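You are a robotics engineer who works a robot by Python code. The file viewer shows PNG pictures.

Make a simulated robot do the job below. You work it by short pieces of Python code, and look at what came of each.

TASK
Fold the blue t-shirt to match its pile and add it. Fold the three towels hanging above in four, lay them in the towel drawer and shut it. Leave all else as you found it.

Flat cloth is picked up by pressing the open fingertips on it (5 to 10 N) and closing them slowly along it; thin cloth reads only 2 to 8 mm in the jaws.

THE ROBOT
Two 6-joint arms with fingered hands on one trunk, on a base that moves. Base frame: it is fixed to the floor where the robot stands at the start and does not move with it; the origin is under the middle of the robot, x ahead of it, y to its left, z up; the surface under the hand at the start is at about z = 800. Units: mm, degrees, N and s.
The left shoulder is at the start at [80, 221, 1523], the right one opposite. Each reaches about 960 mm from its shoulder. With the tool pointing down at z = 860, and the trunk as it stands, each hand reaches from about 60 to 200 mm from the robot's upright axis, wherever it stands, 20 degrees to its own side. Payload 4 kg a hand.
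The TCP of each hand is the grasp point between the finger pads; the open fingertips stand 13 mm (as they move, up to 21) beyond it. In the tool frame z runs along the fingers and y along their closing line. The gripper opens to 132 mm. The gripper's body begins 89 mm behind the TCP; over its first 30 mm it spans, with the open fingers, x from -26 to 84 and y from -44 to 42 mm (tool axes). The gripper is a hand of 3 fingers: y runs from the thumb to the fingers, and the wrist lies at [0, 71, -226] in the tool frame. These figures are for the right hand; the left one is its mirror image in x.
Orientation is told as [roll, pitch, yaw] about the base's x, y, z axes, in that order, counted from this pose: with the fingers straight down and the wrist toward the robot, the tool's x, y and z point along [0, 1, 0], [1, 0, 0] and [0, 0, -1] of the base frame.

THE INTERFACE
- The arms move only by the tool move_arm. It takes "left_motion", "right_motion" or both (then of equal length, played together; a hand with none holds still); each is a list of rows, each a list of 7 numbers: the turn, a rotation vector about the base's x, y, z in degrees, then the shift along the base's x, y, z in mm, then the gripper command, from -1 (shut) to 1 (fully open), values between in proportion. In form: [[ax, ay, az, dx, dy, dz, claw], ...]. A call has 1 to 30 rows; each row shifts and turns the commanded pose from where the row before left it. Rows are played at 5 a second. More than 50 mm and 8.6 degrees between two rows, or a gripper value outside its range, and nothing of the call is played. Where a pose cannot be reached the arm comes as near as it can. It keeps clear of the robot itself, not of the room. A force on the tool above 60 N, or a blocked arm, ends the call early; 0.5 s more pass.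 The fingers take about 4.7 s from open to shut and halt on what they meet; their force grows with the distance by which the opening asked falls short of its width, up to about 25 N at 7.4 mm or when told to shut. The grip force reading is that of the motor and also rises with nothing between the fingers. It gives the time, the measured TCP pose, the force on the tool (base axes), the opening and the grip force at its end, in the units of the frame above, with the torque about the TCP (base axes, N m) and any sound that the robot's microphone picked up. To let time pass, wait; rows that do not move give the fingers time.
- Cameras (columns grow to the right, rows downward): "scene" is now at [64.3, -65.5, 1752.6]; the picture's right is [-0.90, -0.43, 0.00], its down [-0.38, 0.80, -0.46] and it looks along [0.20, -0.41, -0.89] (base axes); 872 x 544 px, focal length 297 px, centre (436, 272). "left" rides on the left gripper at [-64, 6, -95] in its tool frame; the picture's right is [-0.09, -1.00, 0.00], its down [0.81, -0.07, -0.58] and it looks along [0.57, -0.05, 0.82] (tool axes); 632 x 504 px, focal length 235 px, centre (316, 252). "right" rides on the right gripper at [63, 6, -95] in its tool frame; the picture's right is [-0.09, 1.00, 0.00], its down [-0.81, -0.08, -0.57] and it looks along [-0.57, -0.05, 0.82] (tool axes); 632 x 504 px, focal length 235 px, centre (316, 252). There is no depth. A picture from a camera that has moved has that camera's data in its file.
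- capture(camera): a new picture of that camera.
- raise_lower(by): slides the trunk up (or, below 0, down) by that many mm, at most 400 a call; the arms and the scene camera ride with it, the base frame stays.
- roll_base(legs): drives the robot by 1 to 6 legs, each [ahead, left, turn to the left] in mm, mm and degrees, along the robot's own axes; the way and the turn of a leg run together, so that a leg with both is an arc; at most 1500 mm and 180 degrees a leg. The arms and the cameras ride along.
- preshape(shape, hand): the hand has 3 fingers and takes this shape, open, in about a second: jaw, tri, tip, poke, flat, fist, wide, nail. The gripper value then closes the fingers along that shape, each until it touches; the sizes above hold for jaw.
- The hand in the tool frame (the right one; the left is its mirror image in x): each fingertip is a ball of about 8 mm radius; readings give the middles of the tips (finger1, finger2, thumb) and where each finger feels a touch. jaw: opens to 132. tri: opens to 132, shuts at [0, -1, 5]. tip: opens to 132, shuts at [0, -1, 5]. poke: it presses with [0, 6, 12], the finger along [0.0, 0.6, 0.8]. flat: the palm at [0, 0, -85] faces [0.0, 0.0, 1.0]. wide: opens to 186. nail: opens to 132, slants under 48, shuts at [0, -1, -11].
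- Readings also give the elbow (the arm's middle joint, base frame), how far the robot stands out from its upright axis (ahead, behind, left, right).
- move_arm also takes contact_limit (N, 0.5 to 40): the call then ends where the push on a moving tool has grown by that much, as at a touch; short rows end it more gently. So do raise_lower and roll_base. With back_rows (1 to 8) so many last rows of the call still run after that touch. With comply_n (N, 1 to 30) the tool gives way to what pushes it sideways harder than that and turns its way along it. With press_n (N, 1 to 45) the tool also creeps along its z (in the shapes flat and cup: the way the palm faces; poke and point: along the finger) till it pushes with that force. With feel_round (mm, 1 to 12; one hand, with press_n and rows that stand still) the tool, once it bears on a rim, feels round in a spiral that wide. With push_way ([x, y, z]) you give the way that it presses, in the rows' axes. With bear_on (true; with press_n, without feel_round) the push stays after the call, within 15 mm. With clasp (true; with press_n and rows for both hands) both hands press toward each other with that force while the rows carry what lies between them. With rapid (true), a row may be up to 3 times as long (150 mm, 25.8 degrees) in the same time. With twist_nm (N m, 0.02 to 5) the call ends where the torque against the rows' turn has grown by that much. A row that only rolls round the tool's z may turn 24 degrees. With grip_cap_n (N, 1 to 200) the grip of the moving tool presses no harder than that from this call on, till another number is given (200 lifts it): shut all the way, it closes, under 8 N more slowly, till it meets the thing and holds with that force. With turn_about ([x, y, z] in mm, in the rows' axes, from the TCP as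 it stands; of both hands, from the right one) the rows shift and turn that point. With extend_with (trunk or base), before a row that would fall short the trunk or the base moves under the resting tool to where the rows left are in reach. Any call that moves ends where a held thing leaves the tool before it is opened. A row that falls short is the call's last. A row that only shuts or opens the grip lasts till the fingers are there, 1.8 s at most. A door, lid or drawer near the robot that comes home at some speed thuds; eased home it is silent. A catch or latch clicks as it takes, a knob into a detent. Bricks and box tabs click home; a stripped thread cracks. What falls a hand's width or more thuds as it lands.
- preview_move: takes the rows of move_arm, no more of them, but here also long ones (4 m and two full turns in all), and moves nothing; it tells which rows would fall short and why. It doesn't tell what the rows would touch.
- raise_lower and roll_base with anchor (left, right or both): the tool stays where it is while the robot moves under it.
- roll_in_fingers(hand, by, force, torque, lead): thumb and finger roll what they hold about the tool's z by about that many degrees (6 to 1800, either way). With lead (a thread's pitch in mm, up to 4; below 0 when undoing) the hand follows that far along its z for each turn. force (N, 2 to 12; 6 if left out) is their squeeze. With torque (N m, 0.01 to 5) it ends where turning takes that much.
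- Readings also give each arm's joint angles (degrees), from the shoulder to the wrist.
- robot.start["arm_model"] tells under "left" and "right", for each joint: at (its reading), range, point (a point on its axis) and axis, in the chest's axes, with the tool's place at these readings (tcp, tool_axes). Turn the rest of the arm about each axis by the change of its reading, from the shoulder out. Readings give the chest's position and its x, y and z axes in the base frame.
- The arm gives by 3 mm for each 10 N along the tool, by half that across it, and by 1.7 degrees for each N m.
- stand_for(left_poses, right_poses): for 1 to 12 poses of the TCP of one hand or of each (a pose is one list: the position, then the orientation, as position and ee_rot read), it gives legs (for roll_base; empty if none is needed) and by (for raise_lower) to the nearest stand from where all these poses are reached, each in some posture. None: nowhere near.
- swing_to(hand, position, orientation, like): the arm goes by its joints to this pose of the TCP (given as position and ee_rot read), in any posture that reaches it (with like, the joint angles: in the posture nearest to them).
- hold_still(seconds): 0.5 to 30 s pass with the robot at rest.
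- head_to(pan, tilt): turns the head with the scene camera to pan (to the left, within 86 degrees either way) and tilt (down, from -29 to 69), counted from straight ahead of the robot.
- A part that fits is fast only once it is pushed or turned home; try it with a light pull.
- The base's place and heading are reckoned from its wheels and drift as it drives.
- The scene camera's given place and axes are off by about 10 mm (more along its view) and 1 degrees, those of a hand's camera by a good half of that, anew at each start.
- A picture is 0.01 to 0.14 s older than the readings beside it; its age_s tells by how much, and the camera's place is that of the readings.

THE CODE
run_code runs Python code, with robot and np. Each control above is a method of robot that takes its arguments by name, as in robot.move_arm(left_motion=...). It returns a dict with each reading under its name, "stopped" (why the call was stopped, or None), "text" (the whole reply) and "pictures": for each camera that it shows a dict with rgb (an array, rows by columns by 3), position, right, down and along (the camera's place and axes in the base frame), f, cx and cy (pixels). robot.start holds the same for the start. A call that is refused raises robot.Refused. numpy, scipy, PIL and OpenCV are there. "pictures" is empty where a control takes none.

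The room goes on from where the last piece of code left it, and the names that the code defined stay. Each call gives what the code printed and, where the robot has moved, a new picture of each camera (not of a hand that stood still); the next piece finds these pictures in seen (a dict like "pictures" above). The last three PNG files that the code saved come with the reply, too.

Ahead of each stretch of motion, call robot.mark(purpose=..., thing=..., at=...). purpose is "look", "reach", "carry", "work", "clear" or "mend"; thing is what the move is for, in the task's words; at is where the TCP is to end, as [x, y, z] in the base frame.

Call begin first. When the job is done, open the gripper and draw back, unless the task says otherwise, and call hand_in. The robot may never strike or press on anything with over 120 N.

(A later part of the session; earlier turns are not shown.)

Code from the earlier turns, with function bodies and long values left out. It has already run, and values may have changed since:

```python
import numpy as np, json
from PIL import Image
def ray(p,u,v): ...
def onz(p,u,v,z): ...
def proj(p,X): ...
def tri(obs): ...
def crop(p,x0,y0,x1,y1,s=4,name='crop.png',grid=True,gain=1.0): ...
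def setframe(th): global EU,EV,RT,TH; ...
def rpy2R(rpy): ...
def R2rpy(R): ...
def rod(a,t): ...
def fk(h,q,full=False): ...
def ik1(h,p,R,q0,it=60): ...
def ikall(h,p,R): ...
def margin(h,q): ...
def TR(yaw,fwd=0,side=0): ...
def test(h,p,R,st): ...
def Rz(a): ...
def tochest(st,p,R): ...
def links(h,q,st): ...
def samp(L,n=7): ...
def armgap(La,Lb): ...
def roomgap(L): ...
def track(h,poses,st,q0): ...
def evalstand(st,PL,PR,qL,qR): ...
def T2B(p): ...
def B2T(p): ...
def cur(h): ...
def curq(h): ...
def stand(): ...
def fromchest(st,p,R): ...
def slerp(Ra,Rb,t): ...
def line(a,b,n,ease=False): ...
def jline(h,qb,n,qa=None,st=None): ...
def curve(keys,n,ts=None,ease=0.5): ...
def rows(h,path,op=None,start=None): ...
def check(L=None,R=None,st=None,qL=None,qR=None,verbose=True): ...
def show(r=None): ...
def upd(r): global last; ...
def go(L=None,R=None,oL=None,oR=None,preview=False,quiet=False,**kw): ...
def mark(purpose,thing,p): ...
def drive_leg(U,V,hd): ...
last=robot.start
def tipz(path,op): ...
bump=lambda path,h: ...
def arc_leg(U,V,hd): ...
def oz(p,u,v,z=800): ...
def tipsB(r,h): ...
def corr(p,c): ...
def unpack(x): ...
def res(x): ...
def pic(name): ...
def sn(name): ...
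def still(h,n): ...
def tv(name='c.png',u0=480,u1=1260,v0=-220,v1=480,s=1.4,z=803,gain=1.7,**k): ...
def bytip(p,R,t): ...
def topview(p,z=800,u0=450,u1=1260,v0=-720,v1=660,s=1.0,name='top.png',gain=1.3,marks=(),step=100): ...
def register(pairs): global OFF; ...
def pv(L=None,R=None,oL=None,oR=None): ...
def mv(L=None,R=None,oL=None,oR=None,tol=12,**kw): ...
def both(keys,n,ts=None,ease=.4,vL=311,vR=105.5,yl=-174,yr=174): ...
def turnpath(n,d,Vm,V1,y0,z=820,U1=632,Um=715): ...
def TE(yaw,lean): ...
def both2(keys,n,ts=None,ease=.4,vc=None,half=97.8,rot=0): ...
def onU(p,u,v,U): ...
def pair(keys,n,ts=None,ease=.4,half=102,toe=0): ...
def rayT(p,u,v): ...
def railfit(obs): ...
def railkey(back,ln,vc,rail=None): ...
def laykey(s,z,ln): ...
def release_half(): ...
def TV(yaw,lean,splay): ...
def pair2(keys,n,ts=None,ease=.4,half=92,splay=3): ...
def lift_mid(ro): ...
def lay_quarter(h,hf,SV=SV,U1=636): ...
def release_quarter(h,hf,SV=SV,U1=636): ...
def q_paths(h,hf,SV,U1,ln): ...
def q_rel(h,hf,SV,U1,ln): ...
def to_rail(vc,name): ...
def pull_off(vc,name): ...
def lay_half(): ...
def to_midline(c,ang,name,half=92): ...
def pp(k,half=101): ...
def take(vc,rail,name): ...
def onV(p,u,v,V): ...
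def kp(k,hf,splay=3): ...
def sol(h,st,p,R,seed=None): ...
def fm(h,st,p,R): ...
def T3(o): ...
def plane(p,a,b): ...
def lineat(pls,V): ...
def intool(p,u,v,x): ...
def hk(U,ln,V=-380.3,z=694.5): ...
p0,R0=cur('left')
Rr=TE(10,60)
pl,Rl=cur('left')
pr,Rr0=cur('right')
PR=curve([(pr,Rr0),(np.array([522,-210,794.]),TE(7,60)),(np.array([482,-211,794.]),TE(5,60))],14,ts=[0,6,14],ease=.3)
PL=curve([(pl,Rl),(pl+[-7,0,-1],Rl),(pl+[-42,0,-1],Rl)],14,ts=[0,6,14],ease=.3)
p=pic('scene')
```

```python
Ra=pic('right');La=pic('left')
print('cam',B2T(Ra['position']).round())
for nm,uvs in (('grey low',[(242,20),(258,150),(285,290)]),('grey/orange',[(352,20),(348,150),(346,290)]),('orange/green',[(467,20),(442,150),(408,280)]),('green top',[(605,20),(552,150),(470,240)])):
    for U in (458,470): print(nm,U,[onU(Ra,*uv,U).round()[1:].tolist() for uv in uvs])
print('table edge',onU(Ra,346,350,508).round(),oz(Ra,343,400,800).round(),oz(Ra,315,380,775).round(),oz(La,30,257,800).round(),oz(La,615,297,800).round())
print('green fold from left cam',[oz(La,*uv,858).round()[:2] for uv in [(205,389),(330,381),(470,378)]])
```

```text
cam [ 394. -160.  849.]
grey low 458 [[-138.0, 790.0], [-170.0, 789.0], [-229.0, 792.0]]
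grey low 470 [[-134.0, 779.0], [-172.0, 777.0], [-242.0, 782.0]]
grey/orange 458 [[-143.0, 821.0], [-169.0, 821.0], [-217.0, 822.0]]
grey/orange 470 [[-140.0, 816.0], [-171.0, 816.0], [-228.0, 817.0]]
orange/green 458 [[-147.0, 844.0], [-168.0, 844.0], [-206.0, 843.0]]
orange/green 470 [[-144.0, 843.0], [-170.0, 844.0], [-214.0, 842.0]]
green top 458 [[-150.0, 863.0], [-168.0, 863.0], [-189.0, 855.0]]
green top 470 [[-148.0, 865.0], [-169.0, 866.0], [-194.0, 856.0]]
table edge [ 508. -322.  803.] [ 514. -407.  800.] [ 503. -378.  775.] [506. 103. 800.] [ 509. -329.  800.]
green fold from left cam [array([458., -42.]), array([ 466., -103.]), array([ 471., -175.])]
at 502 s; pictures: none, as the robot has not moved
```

```python
mark('reach','folded towels',(492,-204,819))
PR=curve([cur('right'),(np.array([486,-210,812.]),TE(6,64)),(np.array([490,-205,821.]),TE(9,75)),(np.array([492,-204,819.]),TE(10,79))],11,ts=[0,3.5,8,11],ease=.2)
e=check(None,PR)
mv(None,PR,oR=[132,131,129,126,121,115,109,104,99,94,88],quiet=True)
Image.fromarray(pic('right')['rgb']).save('a.png')
go(None,still('right',9),oR=[80,72,64,56,48,40,30,15,0])
print(last['right_fingertips'],last.get('right_touch'))
```

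```text
ikerr 0.2 margins 46 47 armgap 61 wall/towel/table [508. 510.  99.] end [-10.   7.  94.  37. -69.  85.] [-29.  -8.  88. -17. -45.  27.] maxdq [np.float64(0.0), np.float64(4.0)]
  right max step 2.8 5.4
t 525.2 stopped: None stand [ -71. -175.    0. 1400.]
  left [536.5 -95.8 864.6] rpy [-30.2  -0.2  89.7] F [ 1.8 -1.1  5.1] open 50.1 grip 0.1 q [-10.   6.  95.  37. -70.  85.]
  right [ 491.5 -203.7  818.7] rpy [ -0.4 -79.   10.3] F [ 5.2 -2.3  7.1] open 34.2 grip 24.9 q [-29.  -8.  89. -18. -45.  28.]
  > left_mean force: [1.95, -1.29, 5.21]
  > right_mean force: [3.0, -4.22, 7.0]
  > right joints allow a turn about the tool's z of: [140.0, -180.0]
[[12.5, 32.0, 5.0], [-11.2, 31.3, 4.9], [-0.3, -16.2, 1.9]] None
at 526 s; pictures: scene, right, a.png
```

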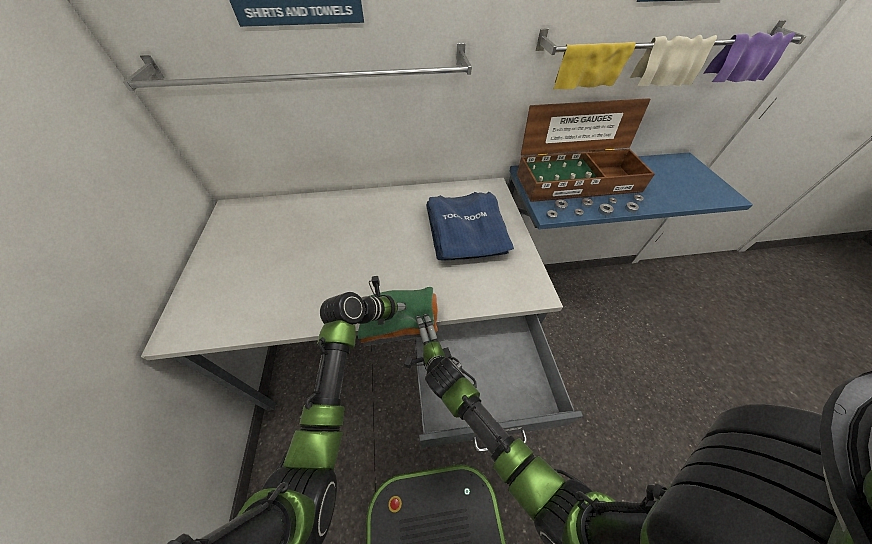

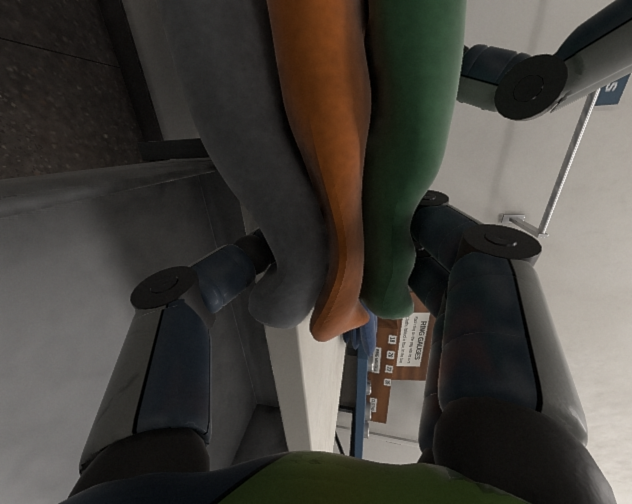

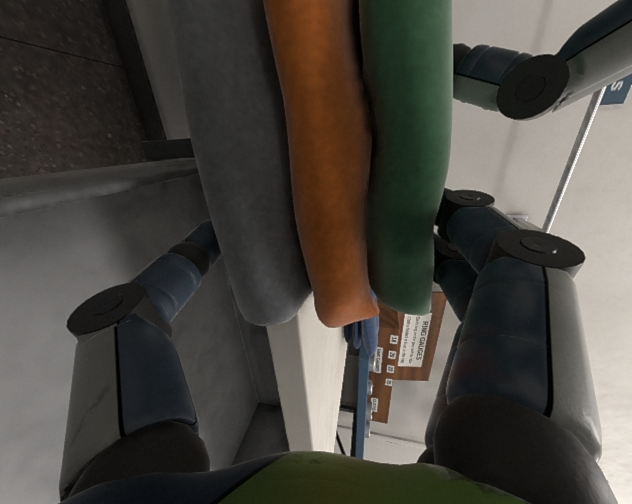

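```python
pl,Rl=cur('left');Re=TE(-10,78)
PL=curve([(pl,Rl),(np.array([518,-84,903.]),slerp(Rl,Re,.12)),(np.array([440,-42,890.]),slerp(Rl,Re,.62)),(np.array([424,-36,830.]),Re)],22,ts=[0,5,14,22],ease=.2)
e=check(PL,None)
mark('reach','folded towels',(492,-48,820))
mv(PL,None,oL=list(np.linspace(52,106,22)))
La=pic('left');Image.fromarray(np.clip(La['rgb']*1.4,0,255).astype('uint8')).save('a.png')
p=pic('scene');topview(p,850,400,720,-320,60,2.4,'b.png',gain=1.3)
```

```text
ikerr 0.2 margins 31 58 armgap 53 wall/towel/table [482. 513.  99.] end [-13. -23. 103.  -2. -43.   4.] [-29.  -8.  88. -17. -45.  28.] maxdq [np.float64(6.0), np.float64(0.0)]
  left max step 6.4 13.7
t 531.5 stopped: None stand [ -71. -175.    0. 1400.]
  left [424.1 -35.3 828.5] rpy [ -0.4 -78.2  -9.4] F [1.5 0.5 3.9] open 106.5 grip 0.0 q [-13. -23. 103.  -2. -42.   4.]
  right [ 491.  -204.   818.4] rpy [ -0.4 -79.   10.3] F [ 4.1 -3.9  7.3] open 34.2 grip 24.7 q [-29.  -8.  89. -17. -45.  28.]
  > left joints allow a turn about the tool's z of: [160.0, -160.0]
at 533 s; pictures: scene, left, a.png, b.png
```

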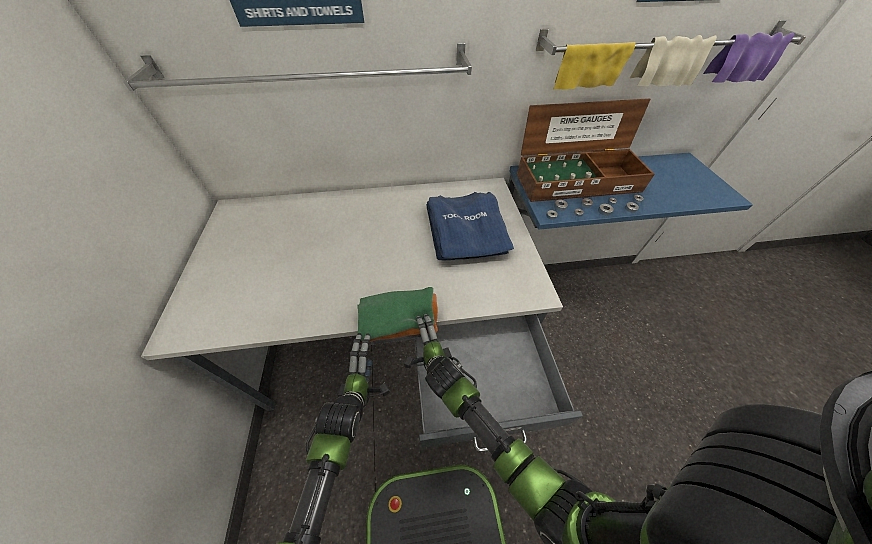

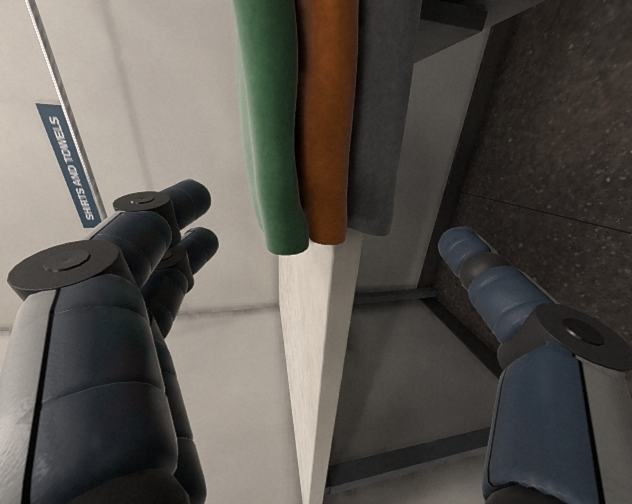

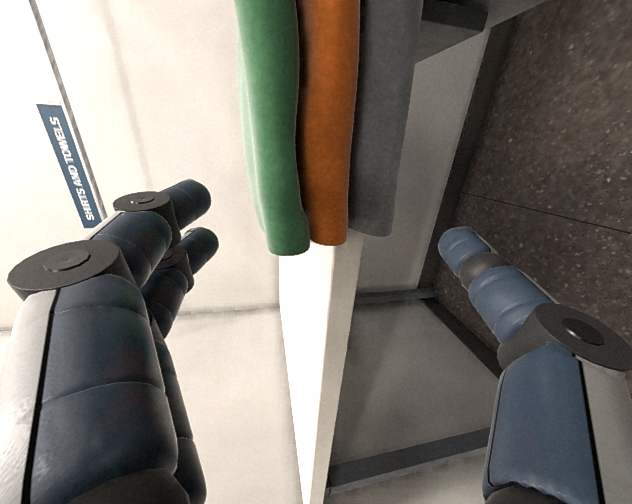

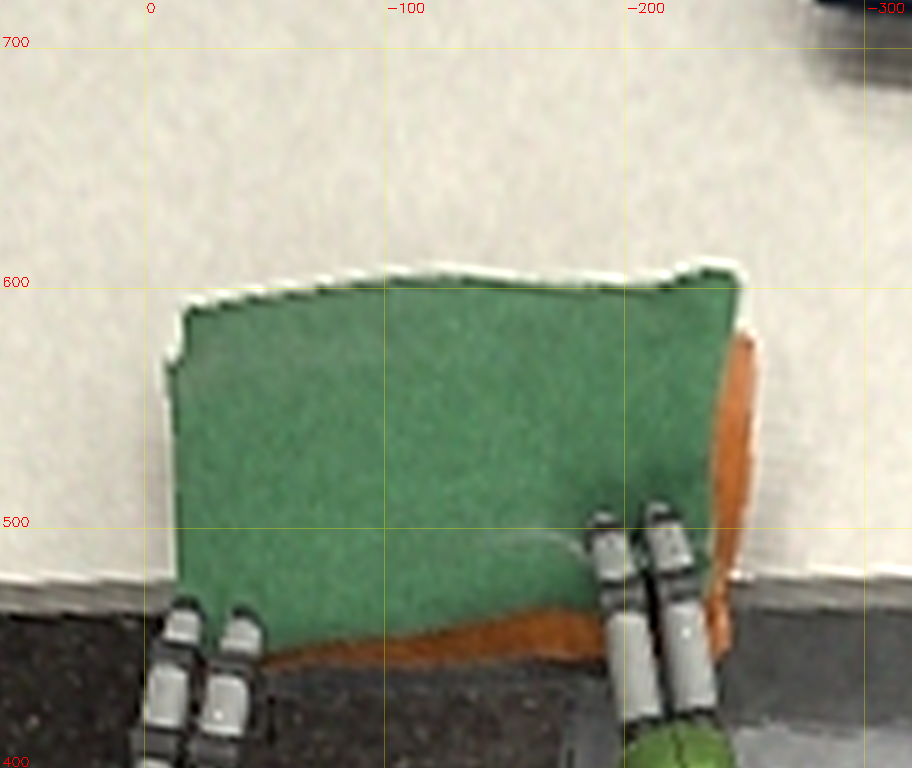

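```python
print('cam',B2T(La['position']).round())
for nm,uvs in (('grey low',[(421,20),(408,130),(392,230)]),('grey/orange',[(359,20),(353,130),(347,235)]),('orange/green',[(296,20),(297,130),(308,238)]),('green top',[(237,20),(243,130),(266,245)])):
    for U in (458,475): print(nm,U,[onU(La,*uv,U).round()[1:].tolist() for uv in uvs])
print(oz(La,333,300,800).round(),oz(La,352,300,775).round())
```

```text
cam [331. -75. 858.]
grey low 458 [[-126.0, 785.0], [-83.0, 780.0], [-26.0, 777.0]]
grey low 475 [[-133.0, 775.0], [-84.0, 770.0], [-20.0, 766.0]]
grey/orange 458 [[-122.0, 814.0], [-81.0, 811.0], [-23.0, 807.0]]
grey/orange 475 [[-129.0, 808.0], [-81.0, 805.0], [-16.0, 800.0]]
orange/green 458 [[-119.0, 841.0], [-79.0, 840.0], [-22.0, 831.0]]
orange/green 475 [[-125.0, 839.0], [-79.0, 837.0], [-15.0, 828.0]]
green top 458 [[-116.0, 864.0], [-77.0, 865.0], [-18.0, 856.0]]
green top 475 [[-121.0, 865.0], [-77.0, 866.0], [-10.0, 856.0]]
[487.  49. 800.] [502.  63. 775.]
at 533 s; pictures: none, as the robot has not moved
```

```python
PL=curve([cur('left'),(np.array([446,-42,819.]),TE(-10,79)),(np.array([491,-50,818.]),TE(-10,79))],9,ts=[0,3.5,9],ease=.3)
e=check(PL,None)
mv(PL,None,oL=[110,114,114,114,114,112,108,102,94],quiet=True)
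Image.fromarray(pic('left')['rgb']).save('a.png')
go(still('left',2),None,oL=[0,0])
print(last['left_fingertips'])
```

```text
ikerr 0.1 margins 44 58 armgap 13 wall/towel/table [485. 597.  99.] end [-13. -12.  92.  -2. -41.   4.] [-29.  -8.  88. -17. -45.  27.] maxdq [np.float64(1.0), np.float64(0.0)]
  left max step 0.2 9.1
t 546.5 stopped: None stand [ -71. -175.    0. 1400.]
  left [491.3 -49.8 818. ] rpy [ -0.7 -78.6  -9.6] F [3.1 0.  5. ] open 36.9 grip 25.3 q [-12. -12.  93.  -1. -42.   2.]
  right [ 490.9 -204.   818.4] rpy [ -0.4 -79.   10.3] F [ 3.8 -3.7  7.5] open 34.2 grip 25.1 q [-29.  -8.  89. -17. -45.  28.]
  > left_mean force: [0.89, -0.41, 4.02]
  > right_mean force: [2.34, -4.76, 7.28]
  > left joints allow a turn about the tool's z of: [160.0, -160.0]
[[-11.8, 35.5, 5.0], [12.4, 32.4, 4.8], [0.0, -16.0, 2.3]]
at 547 s; pictures: scene, left, a.png
```

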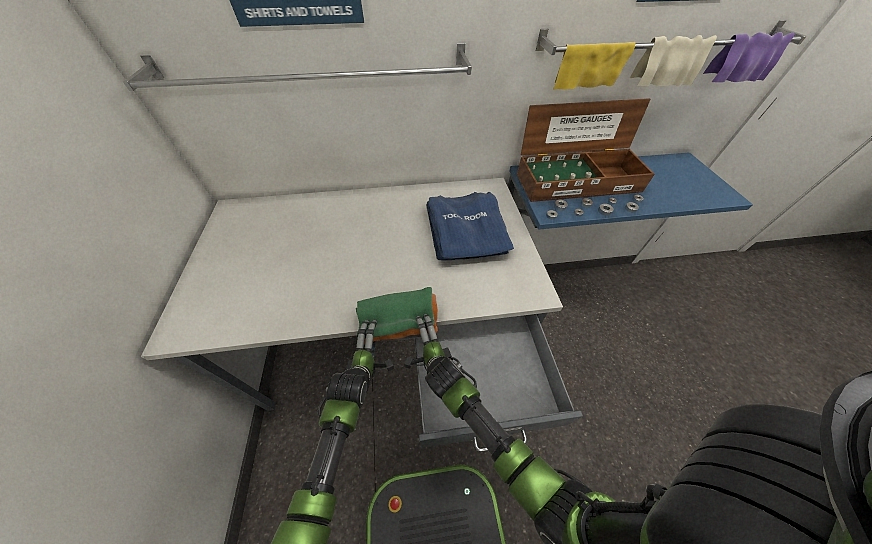

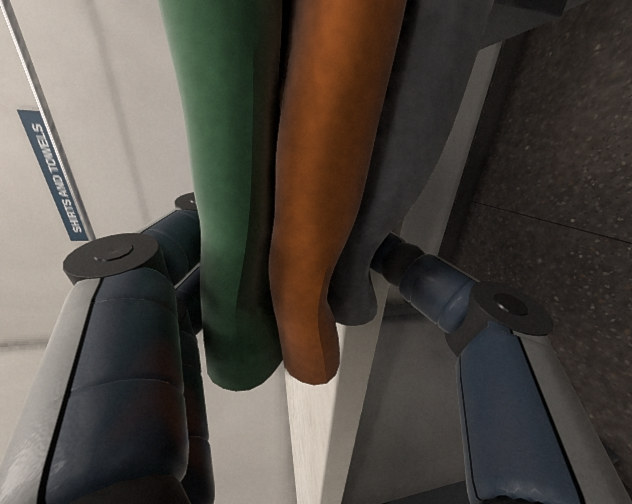

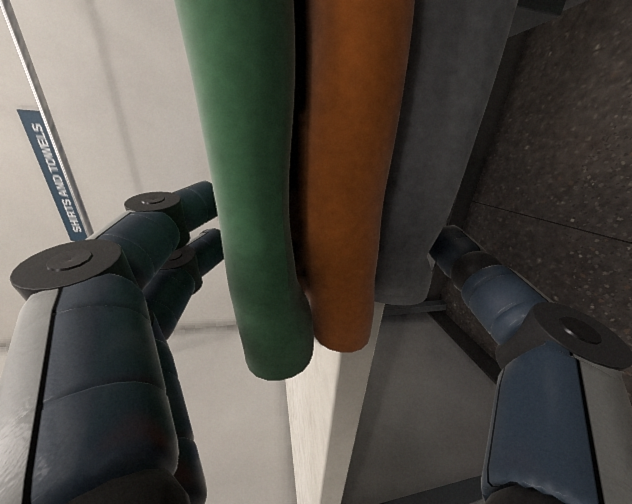

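```python
HS=77.1
def sk(keys,n,ts=None,ease=.3): return pair(keys,n,ts=ts,ease=ease,half=HS,toe=10)
a,b=sk([(484,-128,862,77),(452,-160,903,72),(420,-270,905,68),(415,-350,885,66)],26,ts=[0,6,12,19,26])
e=check(a,b);print(e['b'][::4].round());assert e['err']<1
mark('carry','folded towels',(400,-350,700))
mv(a,b,oL=0,oR=0)
p=pic('scene');crop(p,380,290,590,450,5,'a.png',gain=1.4)
```

```text
ikerr 0.2 margins 32 25 armgap 11 wall/towel/table [478. 588. 101.] end [-51.  -1. 100. -17. -79.  41.] [ 16. -22. 118.  11. -73. -26.] maxdq [np.float64(4.0), np.float64(5.0)]
  left max step 1.0 21.7
  right max step 1.0 21.7
[[-29.  -8.  90. -17. -46.  27.]
 [-29.  -9.  96. -15. -52.  25.]
 [-28. -11. 105. -12. -61.  21.]
 [-24. -16. 115.  -8. -68.  15.]
 [ -9. -22. 121.   1. -70.  -1.]
 [  5. -23. 121.   7. -72. -15.]
 [ 14. -22. 119.  11. -73. -25.]]
t 553.8 stopped: None stand [ -71. -176.    0. 1400.]
  left [ 414.7 -273.3  884.6] rpy [  0.2 -66.2  -9.9] F [2.2 0.4 1.8] open 34.5 grip 25.1 q [-52.  -2. 101. -17. -79.  42.]
  right [ 415.  -428.   883.9] rpy [  0.9 -66.    9. ] F [ 2.6 -2.4  2.8] open 33.9 grip 25.1 q [ 16. -22. 119.  12. -73. -26.]
  > left joints allow a turn about the tool's z of: [290.0, -270.0]
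  > right joints allow a turn about the tool's z of: [160.0, -120.0]
at 555 s; pictures: scene, right, left, a.png
```

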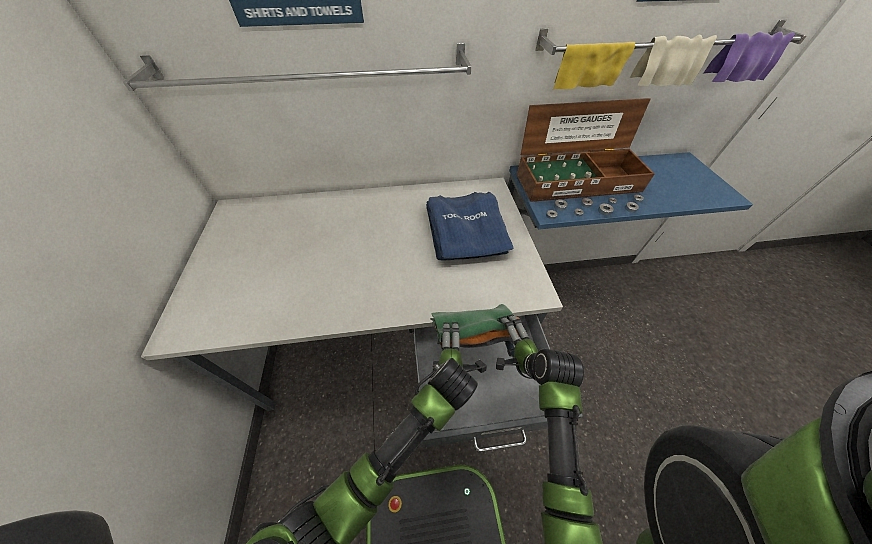

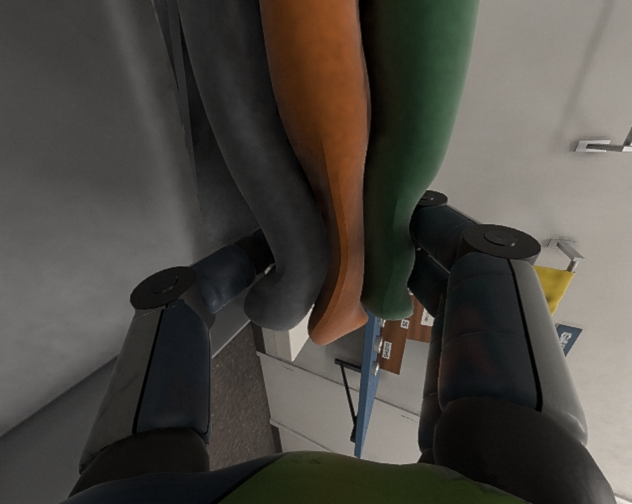

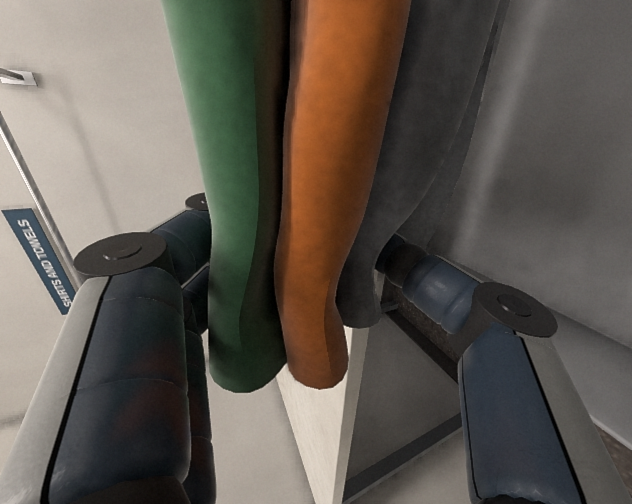

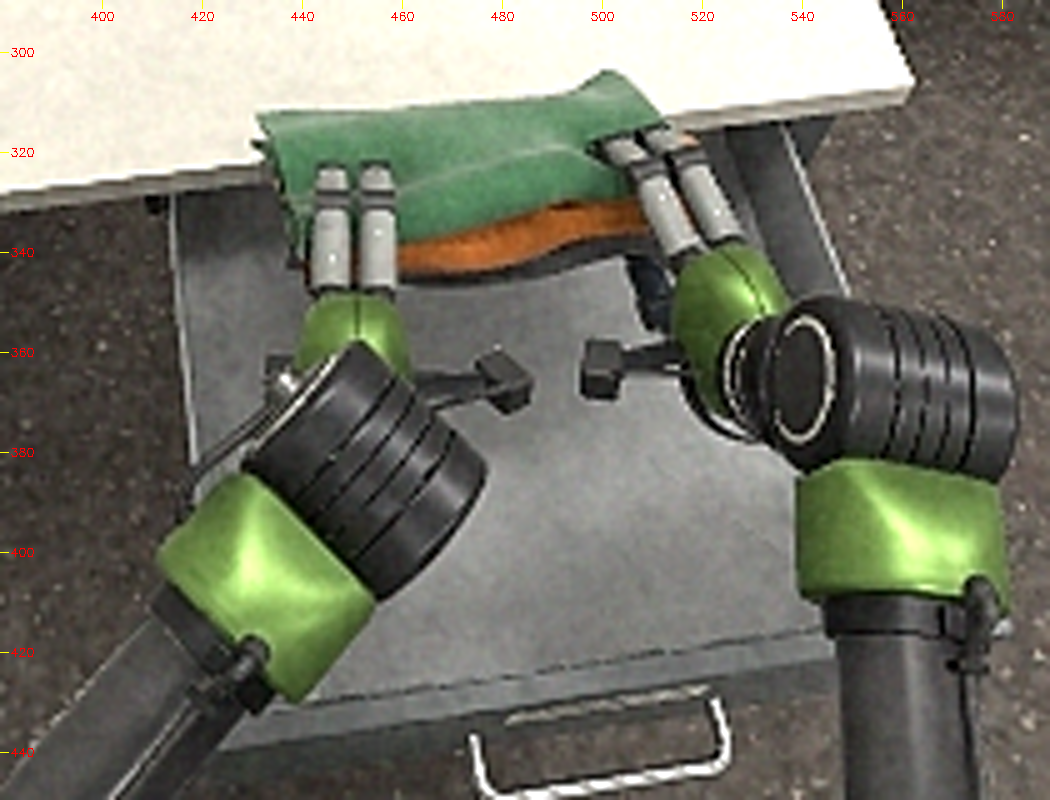

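```python
Ra=pic('right');La=pic('left')
print([onU(Ra,183,30,U).round().tolist() for U in (400,440,480)],[onU(La,495,30,U).round().tolist() for U in (400,440,480)])
a,b=sk([(391,-352,852,56),(390,-354,805,53),(417,-355,765,53)],15,ts=[0,5,10,15])
e=check(a,b);print(e['b'][::4].round());assert e['err']<1
mv(a,b,oL=0,oR=0)
p=pic('scene');crop(p,380,290,590,450,5,'a.png',gain=1.4)
```

```text
[[400.0, -349.0, 840.0], [440.0, -331.0, 796.0], [480.0, -313.0, 752.0]] [[400.0, -349.0, 834.0], [440.0, -368.0, 780.0], [480.0, -387.0, 725.0]]
ikerr 0.2 margins 29 28 armgap 7 wall/towel/table [509. 654. 149.] end [-48.   5.  79.  -8. -74.  39.] [ 13. -14.  99.   5. -73. -24.] maxdq [np.float64(2.0), np.float64(2.0)]
  left max step 2.2 11.5
  right max step 2.2 11.5
[[ 16. -22. 118.  11. -75. -26.]
 [ 15. -21. 117.   7. -81. -24.]
 [ 14. -20. 111.   6. -79. -24.]
 [ 13. -17. 103.   5. -74. -24.]]
t 561.3 stopped: None stand [ -70. -176.    0. 1400.]
  left [ 417.3 -278.2  765. ] rpy [ -0.1 -53.4 -10. ] F [1.2 0.1 1.8] open 33.6 grip 24.8 q [-48.   5.  79.  -8. -74.  39.]
  right [ 416.8 -432.4  765. ] rpy [  0.  -52.8  10. ] F [ 2.2 -2.   1.8] open 32.4 grip 25.5 q [ 13. -15. 100.   5. -73. -24.]
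  > left joints allow a turn about the tool's z of: [230.0, -100.0]
  > right joints allow a turn about the tool's z of: [200.0, -120.0]
at 562 s; pictures: scene, right, left, a.png
```

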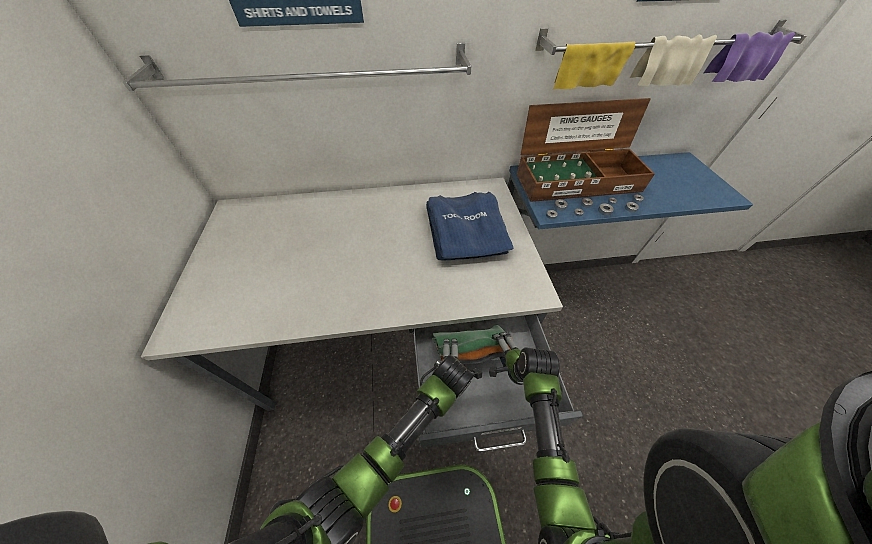

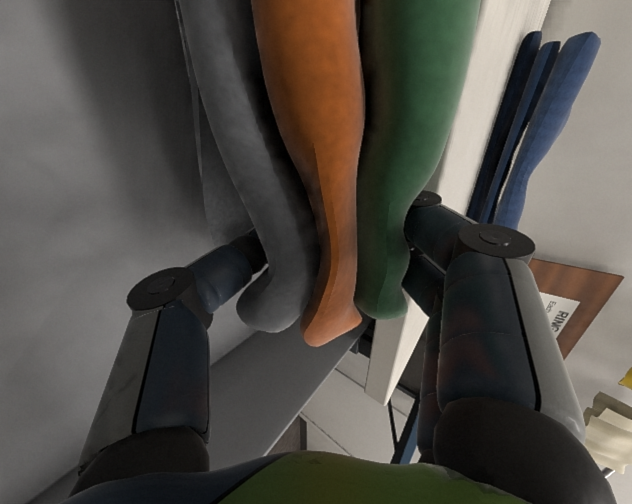

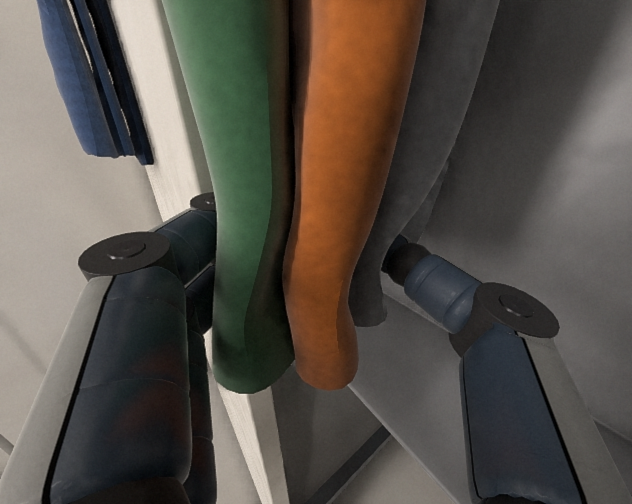

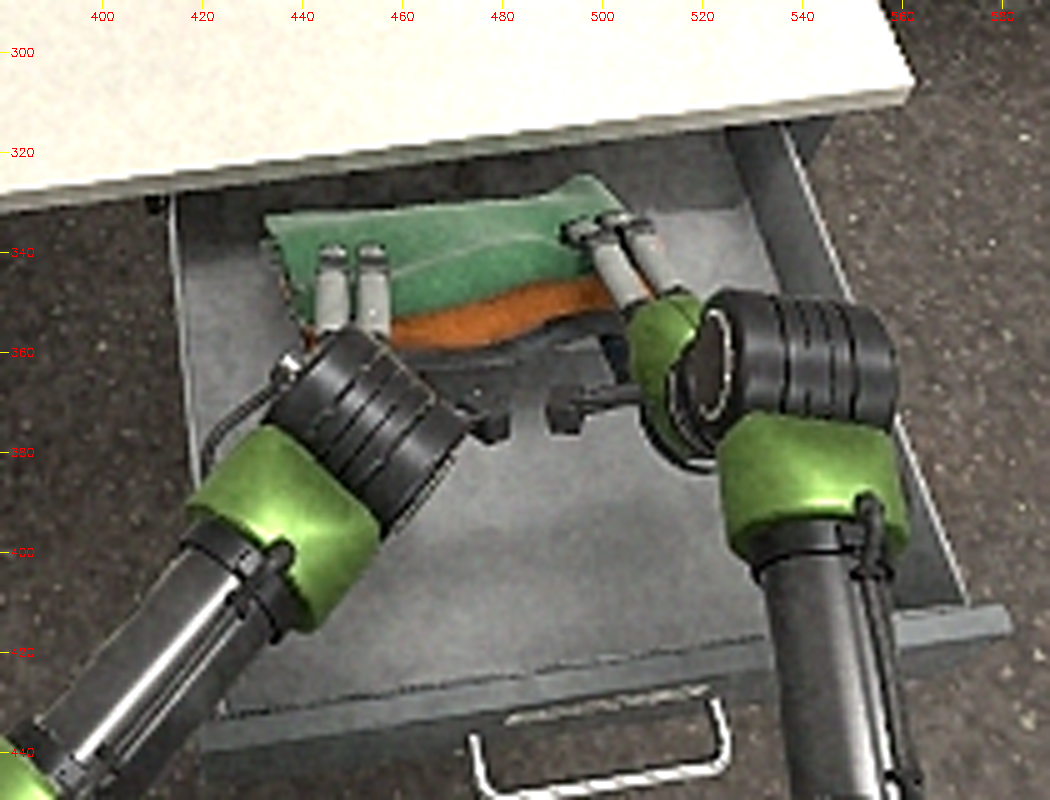

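```python
Ra=pic('right');La=pic('left')
crop(Ra,80,0,300,300,3.2,'a.png',gain=2.6);crop(La,360,0,600,300,3.2,'b.png',gain=2.6)
print(B2T(Ra['position']).round(),B2T(La['position']).round())
for z in (661,675,690): print(z,[oz(Ra,*uv,z).round()[:2].tolist() for uv in [(177,10),(195,130),(205,222)]],[oz(La,*uv,z).round()[:2].tolist() for uv in [(448,163),(430,230)]])
```

```text
[ 331. -388.  831.] [ 343. -321.  827.]
661 [[424.0, -328.0], [421.0, -388.0], [415.0, -450.0]] [[423.0, -303.0], [424.0, -255.0]]
675 [[416.0, -333.0], [414.0, -388.0], [408.0, -445.0]] [[416.0, -304.0], [418.0, -261.0]]
690 [[408.0, -339.0], [406.0, -388.0], [401.0, -439.0]] [[409.0, -306.0], [410.0, -267.0]]
at 565 s; pictures: a.png, b.png
```

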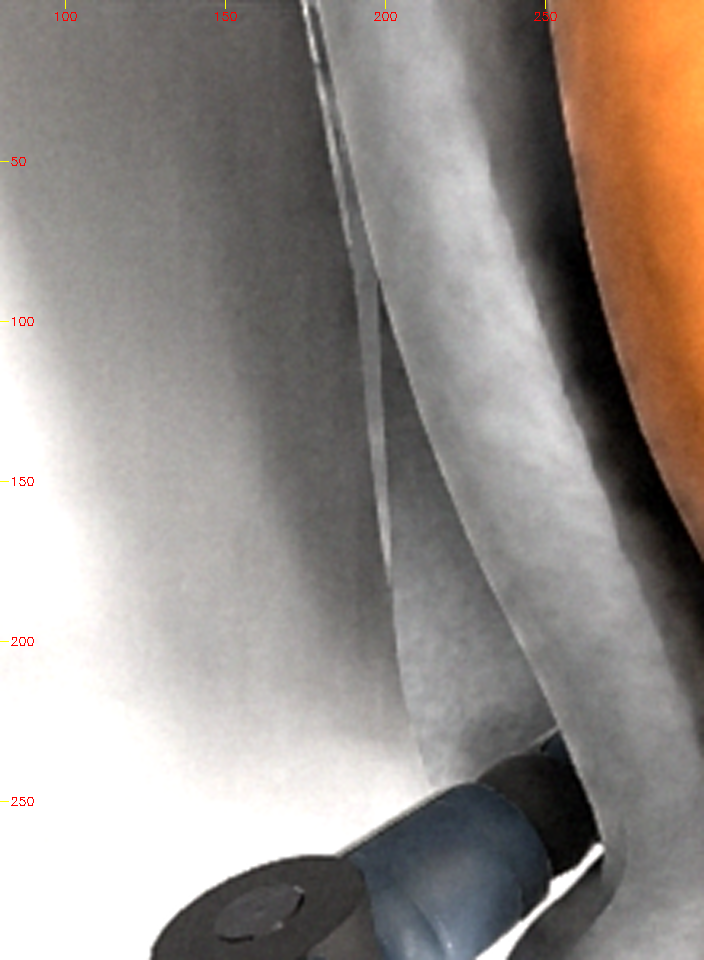

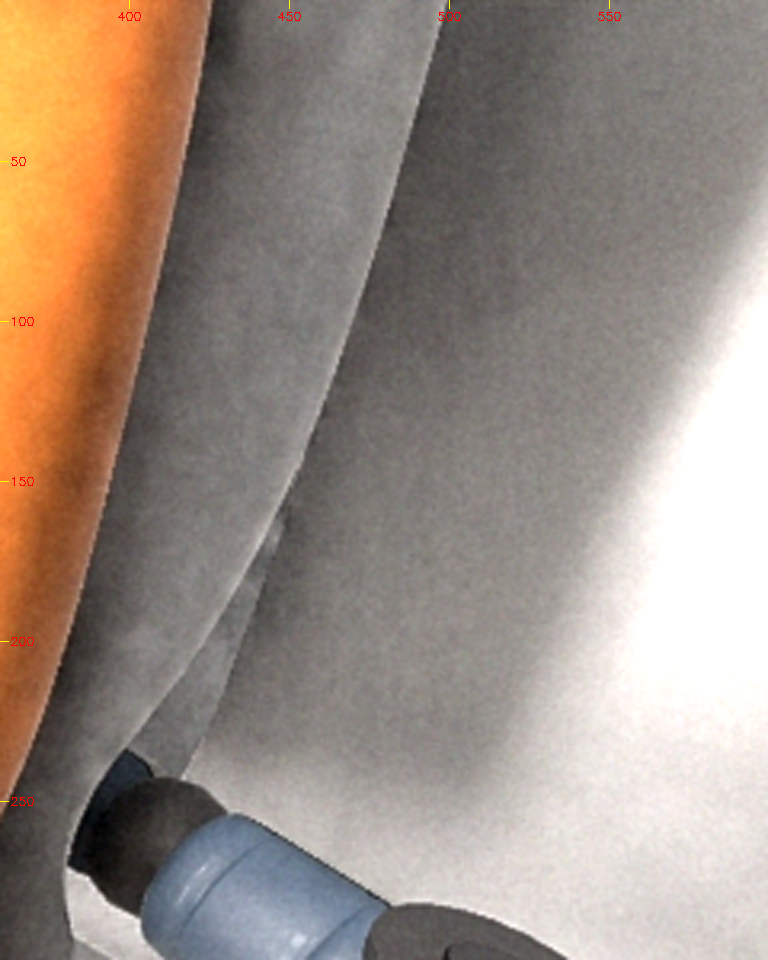

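```python
a,b=sk([(424,-355,778,53),(447,-355,779,52),(446,-355,768,52),(425,-355,751,50),(388,-355,722,44),(355,-355,702,39)],27,ts=[0,3,8,11,15,21,27],ease=.15)
e=check(a,b);print(e['b'][::4].round());assert e['err']<1
mv(a,b,oL=0,oR=0)
p=pic('scene');crop(p,380,290,590,450,5,'a.png',gain=1.4)
```

```text
ikerr 0.1 margins 37 36 armgap 0 wall/towel/table [509. 654. 120.] end [-50.   7.  71.   1. -78.  39.] [ 12. -15.  93.  -0. -79. -21.] maxdq [np.float64(1.0), np.float64(1.0)]
  left max step 1.1 8.6
  right max step 1.1 8.6
[[ 13. -14. 100.   5. -74. -23.]
 [ 12. -13. 100.   5. -75. -23.]
 [ 11. -10.  98.   4. -76. -22.]
 [ 12. -10.  95.   4. -75. -22.]
 [ 12. -12.  95.   3. -75. -22.]
 [ 12. -14.  94.   1. -77. -22.]
 [ 12. -15.  93.   0. -78. -21.]]
t 572.7 stopped: None stand [ -71. -176.    0. 1400.]
  left [ 355.  -277.9  703.8] rpy [ -0.  -39.5 -10. ] F [ 2.8 -0.1  3.9] open 33.3 grip 24.7 q [-50.   6.  72.   0. -78.  40.]
  right [ 355.4 -431.5  703.7] rpy [ -0.2 -39.6  10.5] F [ 3.4 -1.5  5.1] open 32.4 grip 25.3 q [ 12. -16.  94.  -0. -79. -22.]
  > left joints allow a turn about the tool's z of: [230.0, -110.0]
  > right joints allow a turn about the tool's z of: [180.0, -130.0]
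at 573 s; pictures: scene, right, left, a.png
```

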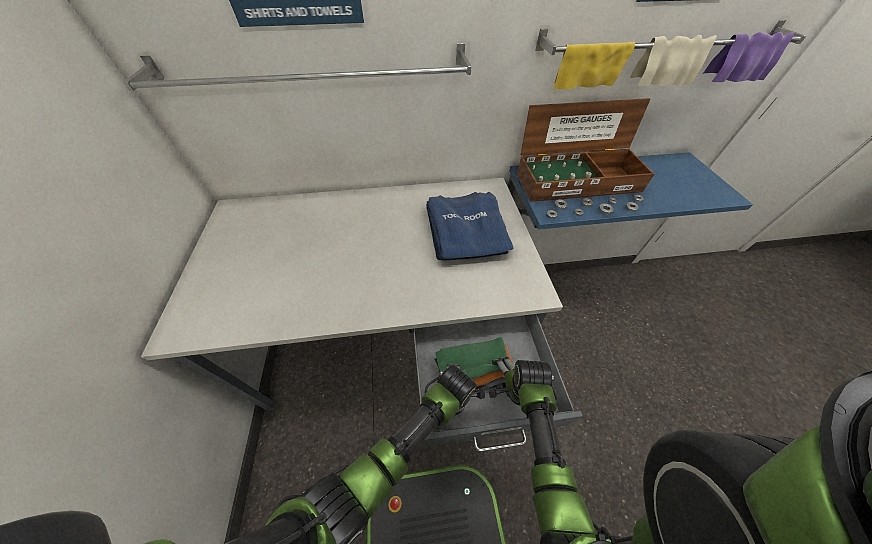

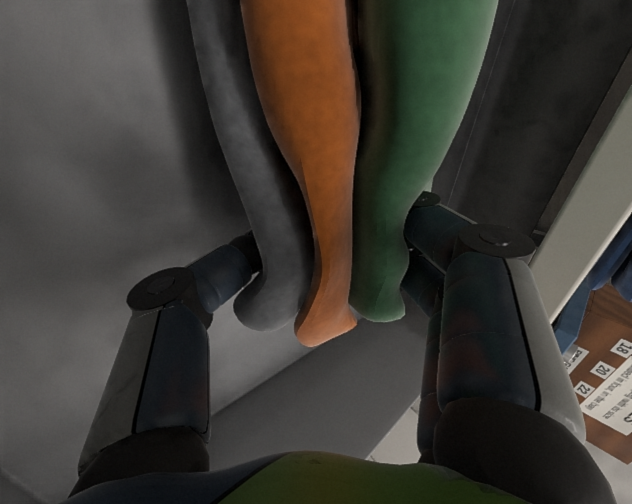

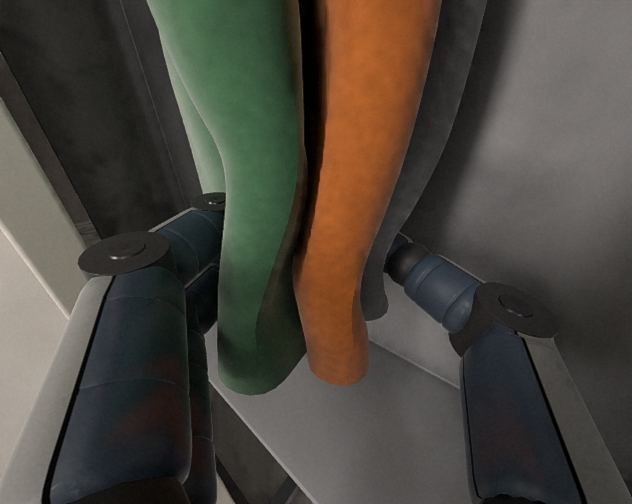

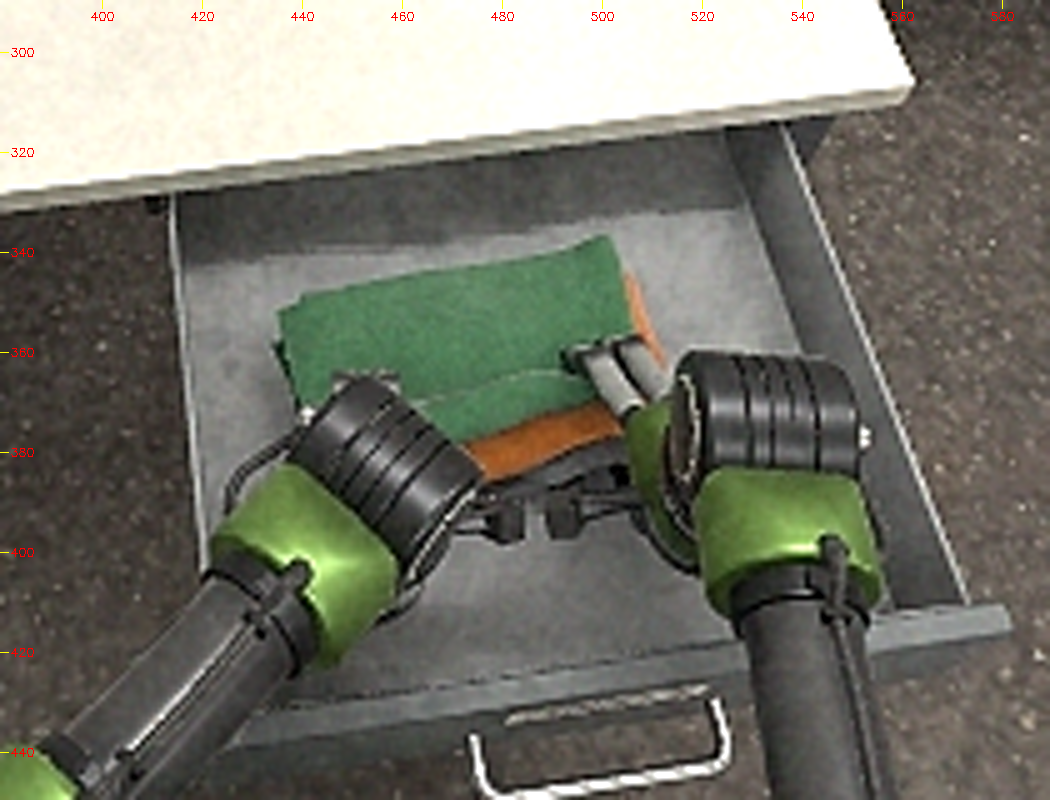

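```python
a,b=pair([(354.5,-355,708,39),(351,-355,713,39),(337,-355,729,37),(324,-355,772,36),(312,-355,835,36)],20,ts=[0,4,8,12,16,20],ease=0,half=HS+1,toe=9)
e=check(a,b);assert e['err']<1
o=list(np.linspace(39,82,9))+[82]*7+[80,76,72,68]
mark('clear','folded towels',(312,-355,835))
mv(a,b,oL=o,oR=o)
p=pic('scene');crop(p,380,290,590,450,5,'a.png',gain=1.4)
```

```text
ikerr 0.2 margins 10 12 armgap -1 wall/towel/table [509. 760. 186.] end [ -54.    1.  100.    3. -105.   45.] [  13.  -22.  122.   -1. -103.  -22.] maxdq [np.float64(3.0), np.float64(3.0)]
  left max step 0.5 18.0
  right max step 0.5 18.0
t 579.1 stopped: None stand [ -71. -176.    0. 1400.]
  left [ 311.5 -276.9  833.7] rpy [  0.  -35.5  -9.1] F [1.6 0.6 1.1] open 66.6 grip 0.0 q [ -54.    1.  101.    3. -105.   45.]
  right [ 310.8 -433.9  833.6] rpy [ -0.1 -35.4   9. ] F [ 1.2 -1.7  0.9] open 66.9 grip 0.0 q [  12.  -23.  122.   -2. -104.  -21.]
  > left joints allow a turn about the tool's z of: [30.0, -120.0]
  > right joints allow a turn about the tool's z of: [80.0, -140.0]
at 579 s; pictures: scene, right, left, a.png
```

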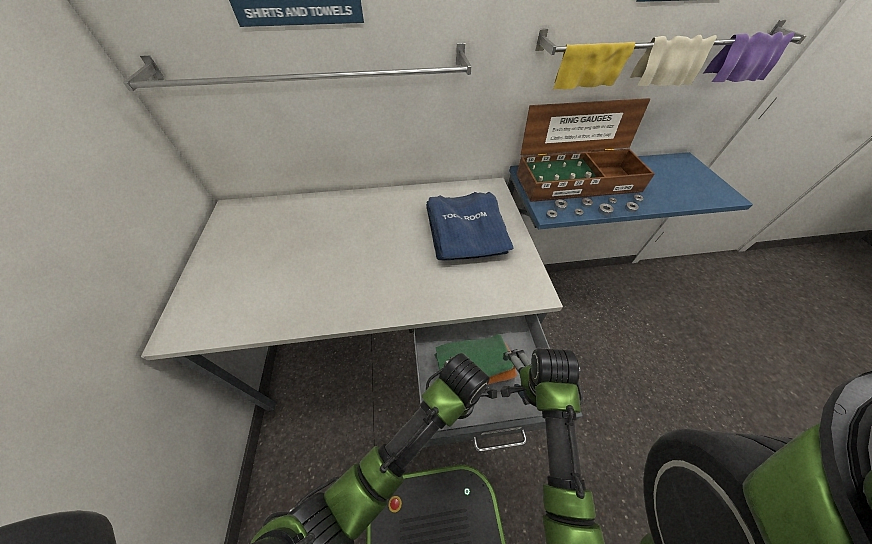

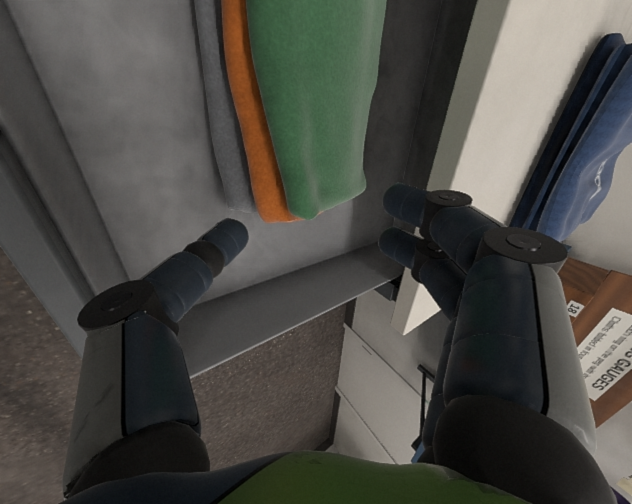

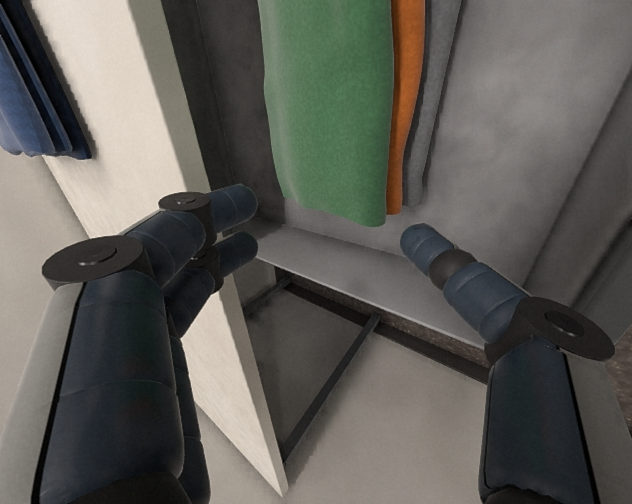

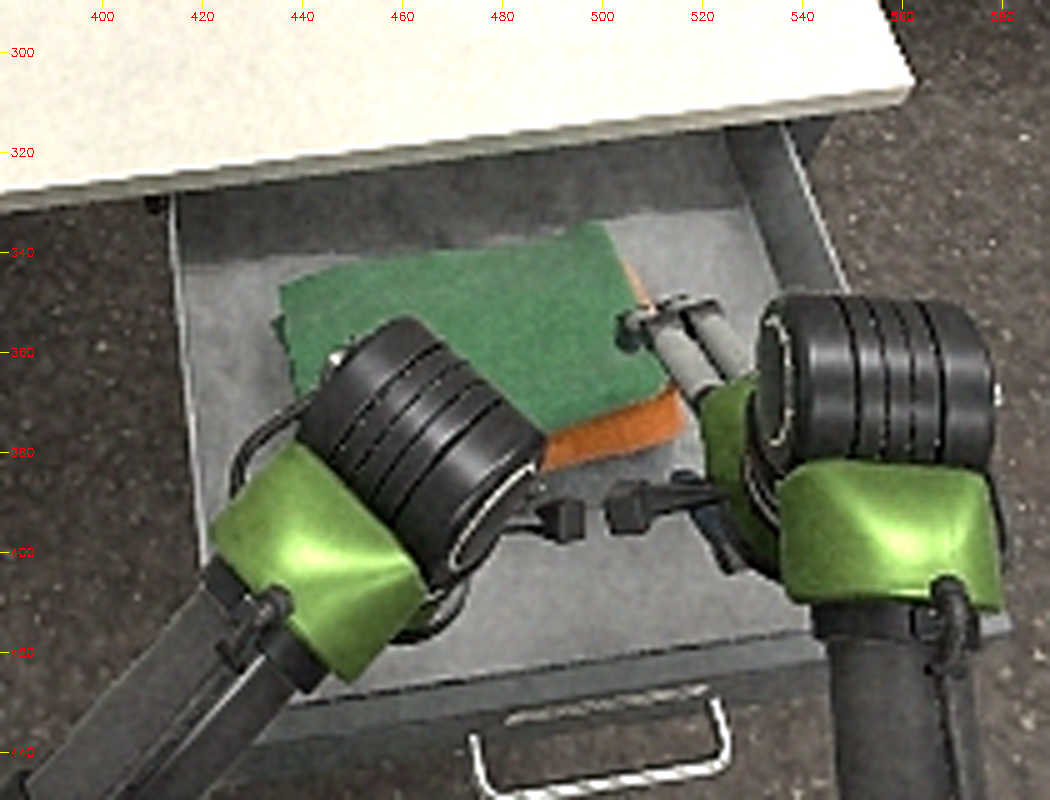

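```python
Ra=pic('right');La=pic('left')
crop(Ra,160,0,400,250,4,'a.png',gain=2.0);crop(La,250,0,490,250,4,'b.png',gain=2.0)
print(B2T(Ra['position']).round(),B2T(La['position']).round())
print('grey front',[oz(Ra,*uv,667).round()[:2].tolist() for uv in [(192,20),(208,130),(225,208)]],[oz(La,*uv,667).round()[:2].tolist() for uv in [(459,20),(438,120),(423,200)]])
print('green corners',T3([(La,287,197),(p,436,347)]),T3([(Ra,365,187),(p,500,334)]))
print('green fold L',T3([(La,383,222),(p,441,384)]),'R',T3([(Ra,308,217),(p,513,368)]))
```

```text
[ 250. -384.  918.] [ 261. -325.  913.]
grey front [[309.0, -324.0], [308.0, -398.0], [312.0, -472.0]] [[309.0, -381.0], [310.0, -319.0], [309.0, -250.0]]
green corners (array([ 466.6, -239.4,  697.6]), array([3.1, 3.1])) (array([ 487.4, -463.5,  700. ]), array([2., 2.]))
green fold L (array([ 334.5, -240. ,  718.2]), array([5.3, 5.3])) R (array([ 338. , -447.9,  786.2]), array([1.6, 1.6]))
at 579 s; pictures: a.png, b.png
```

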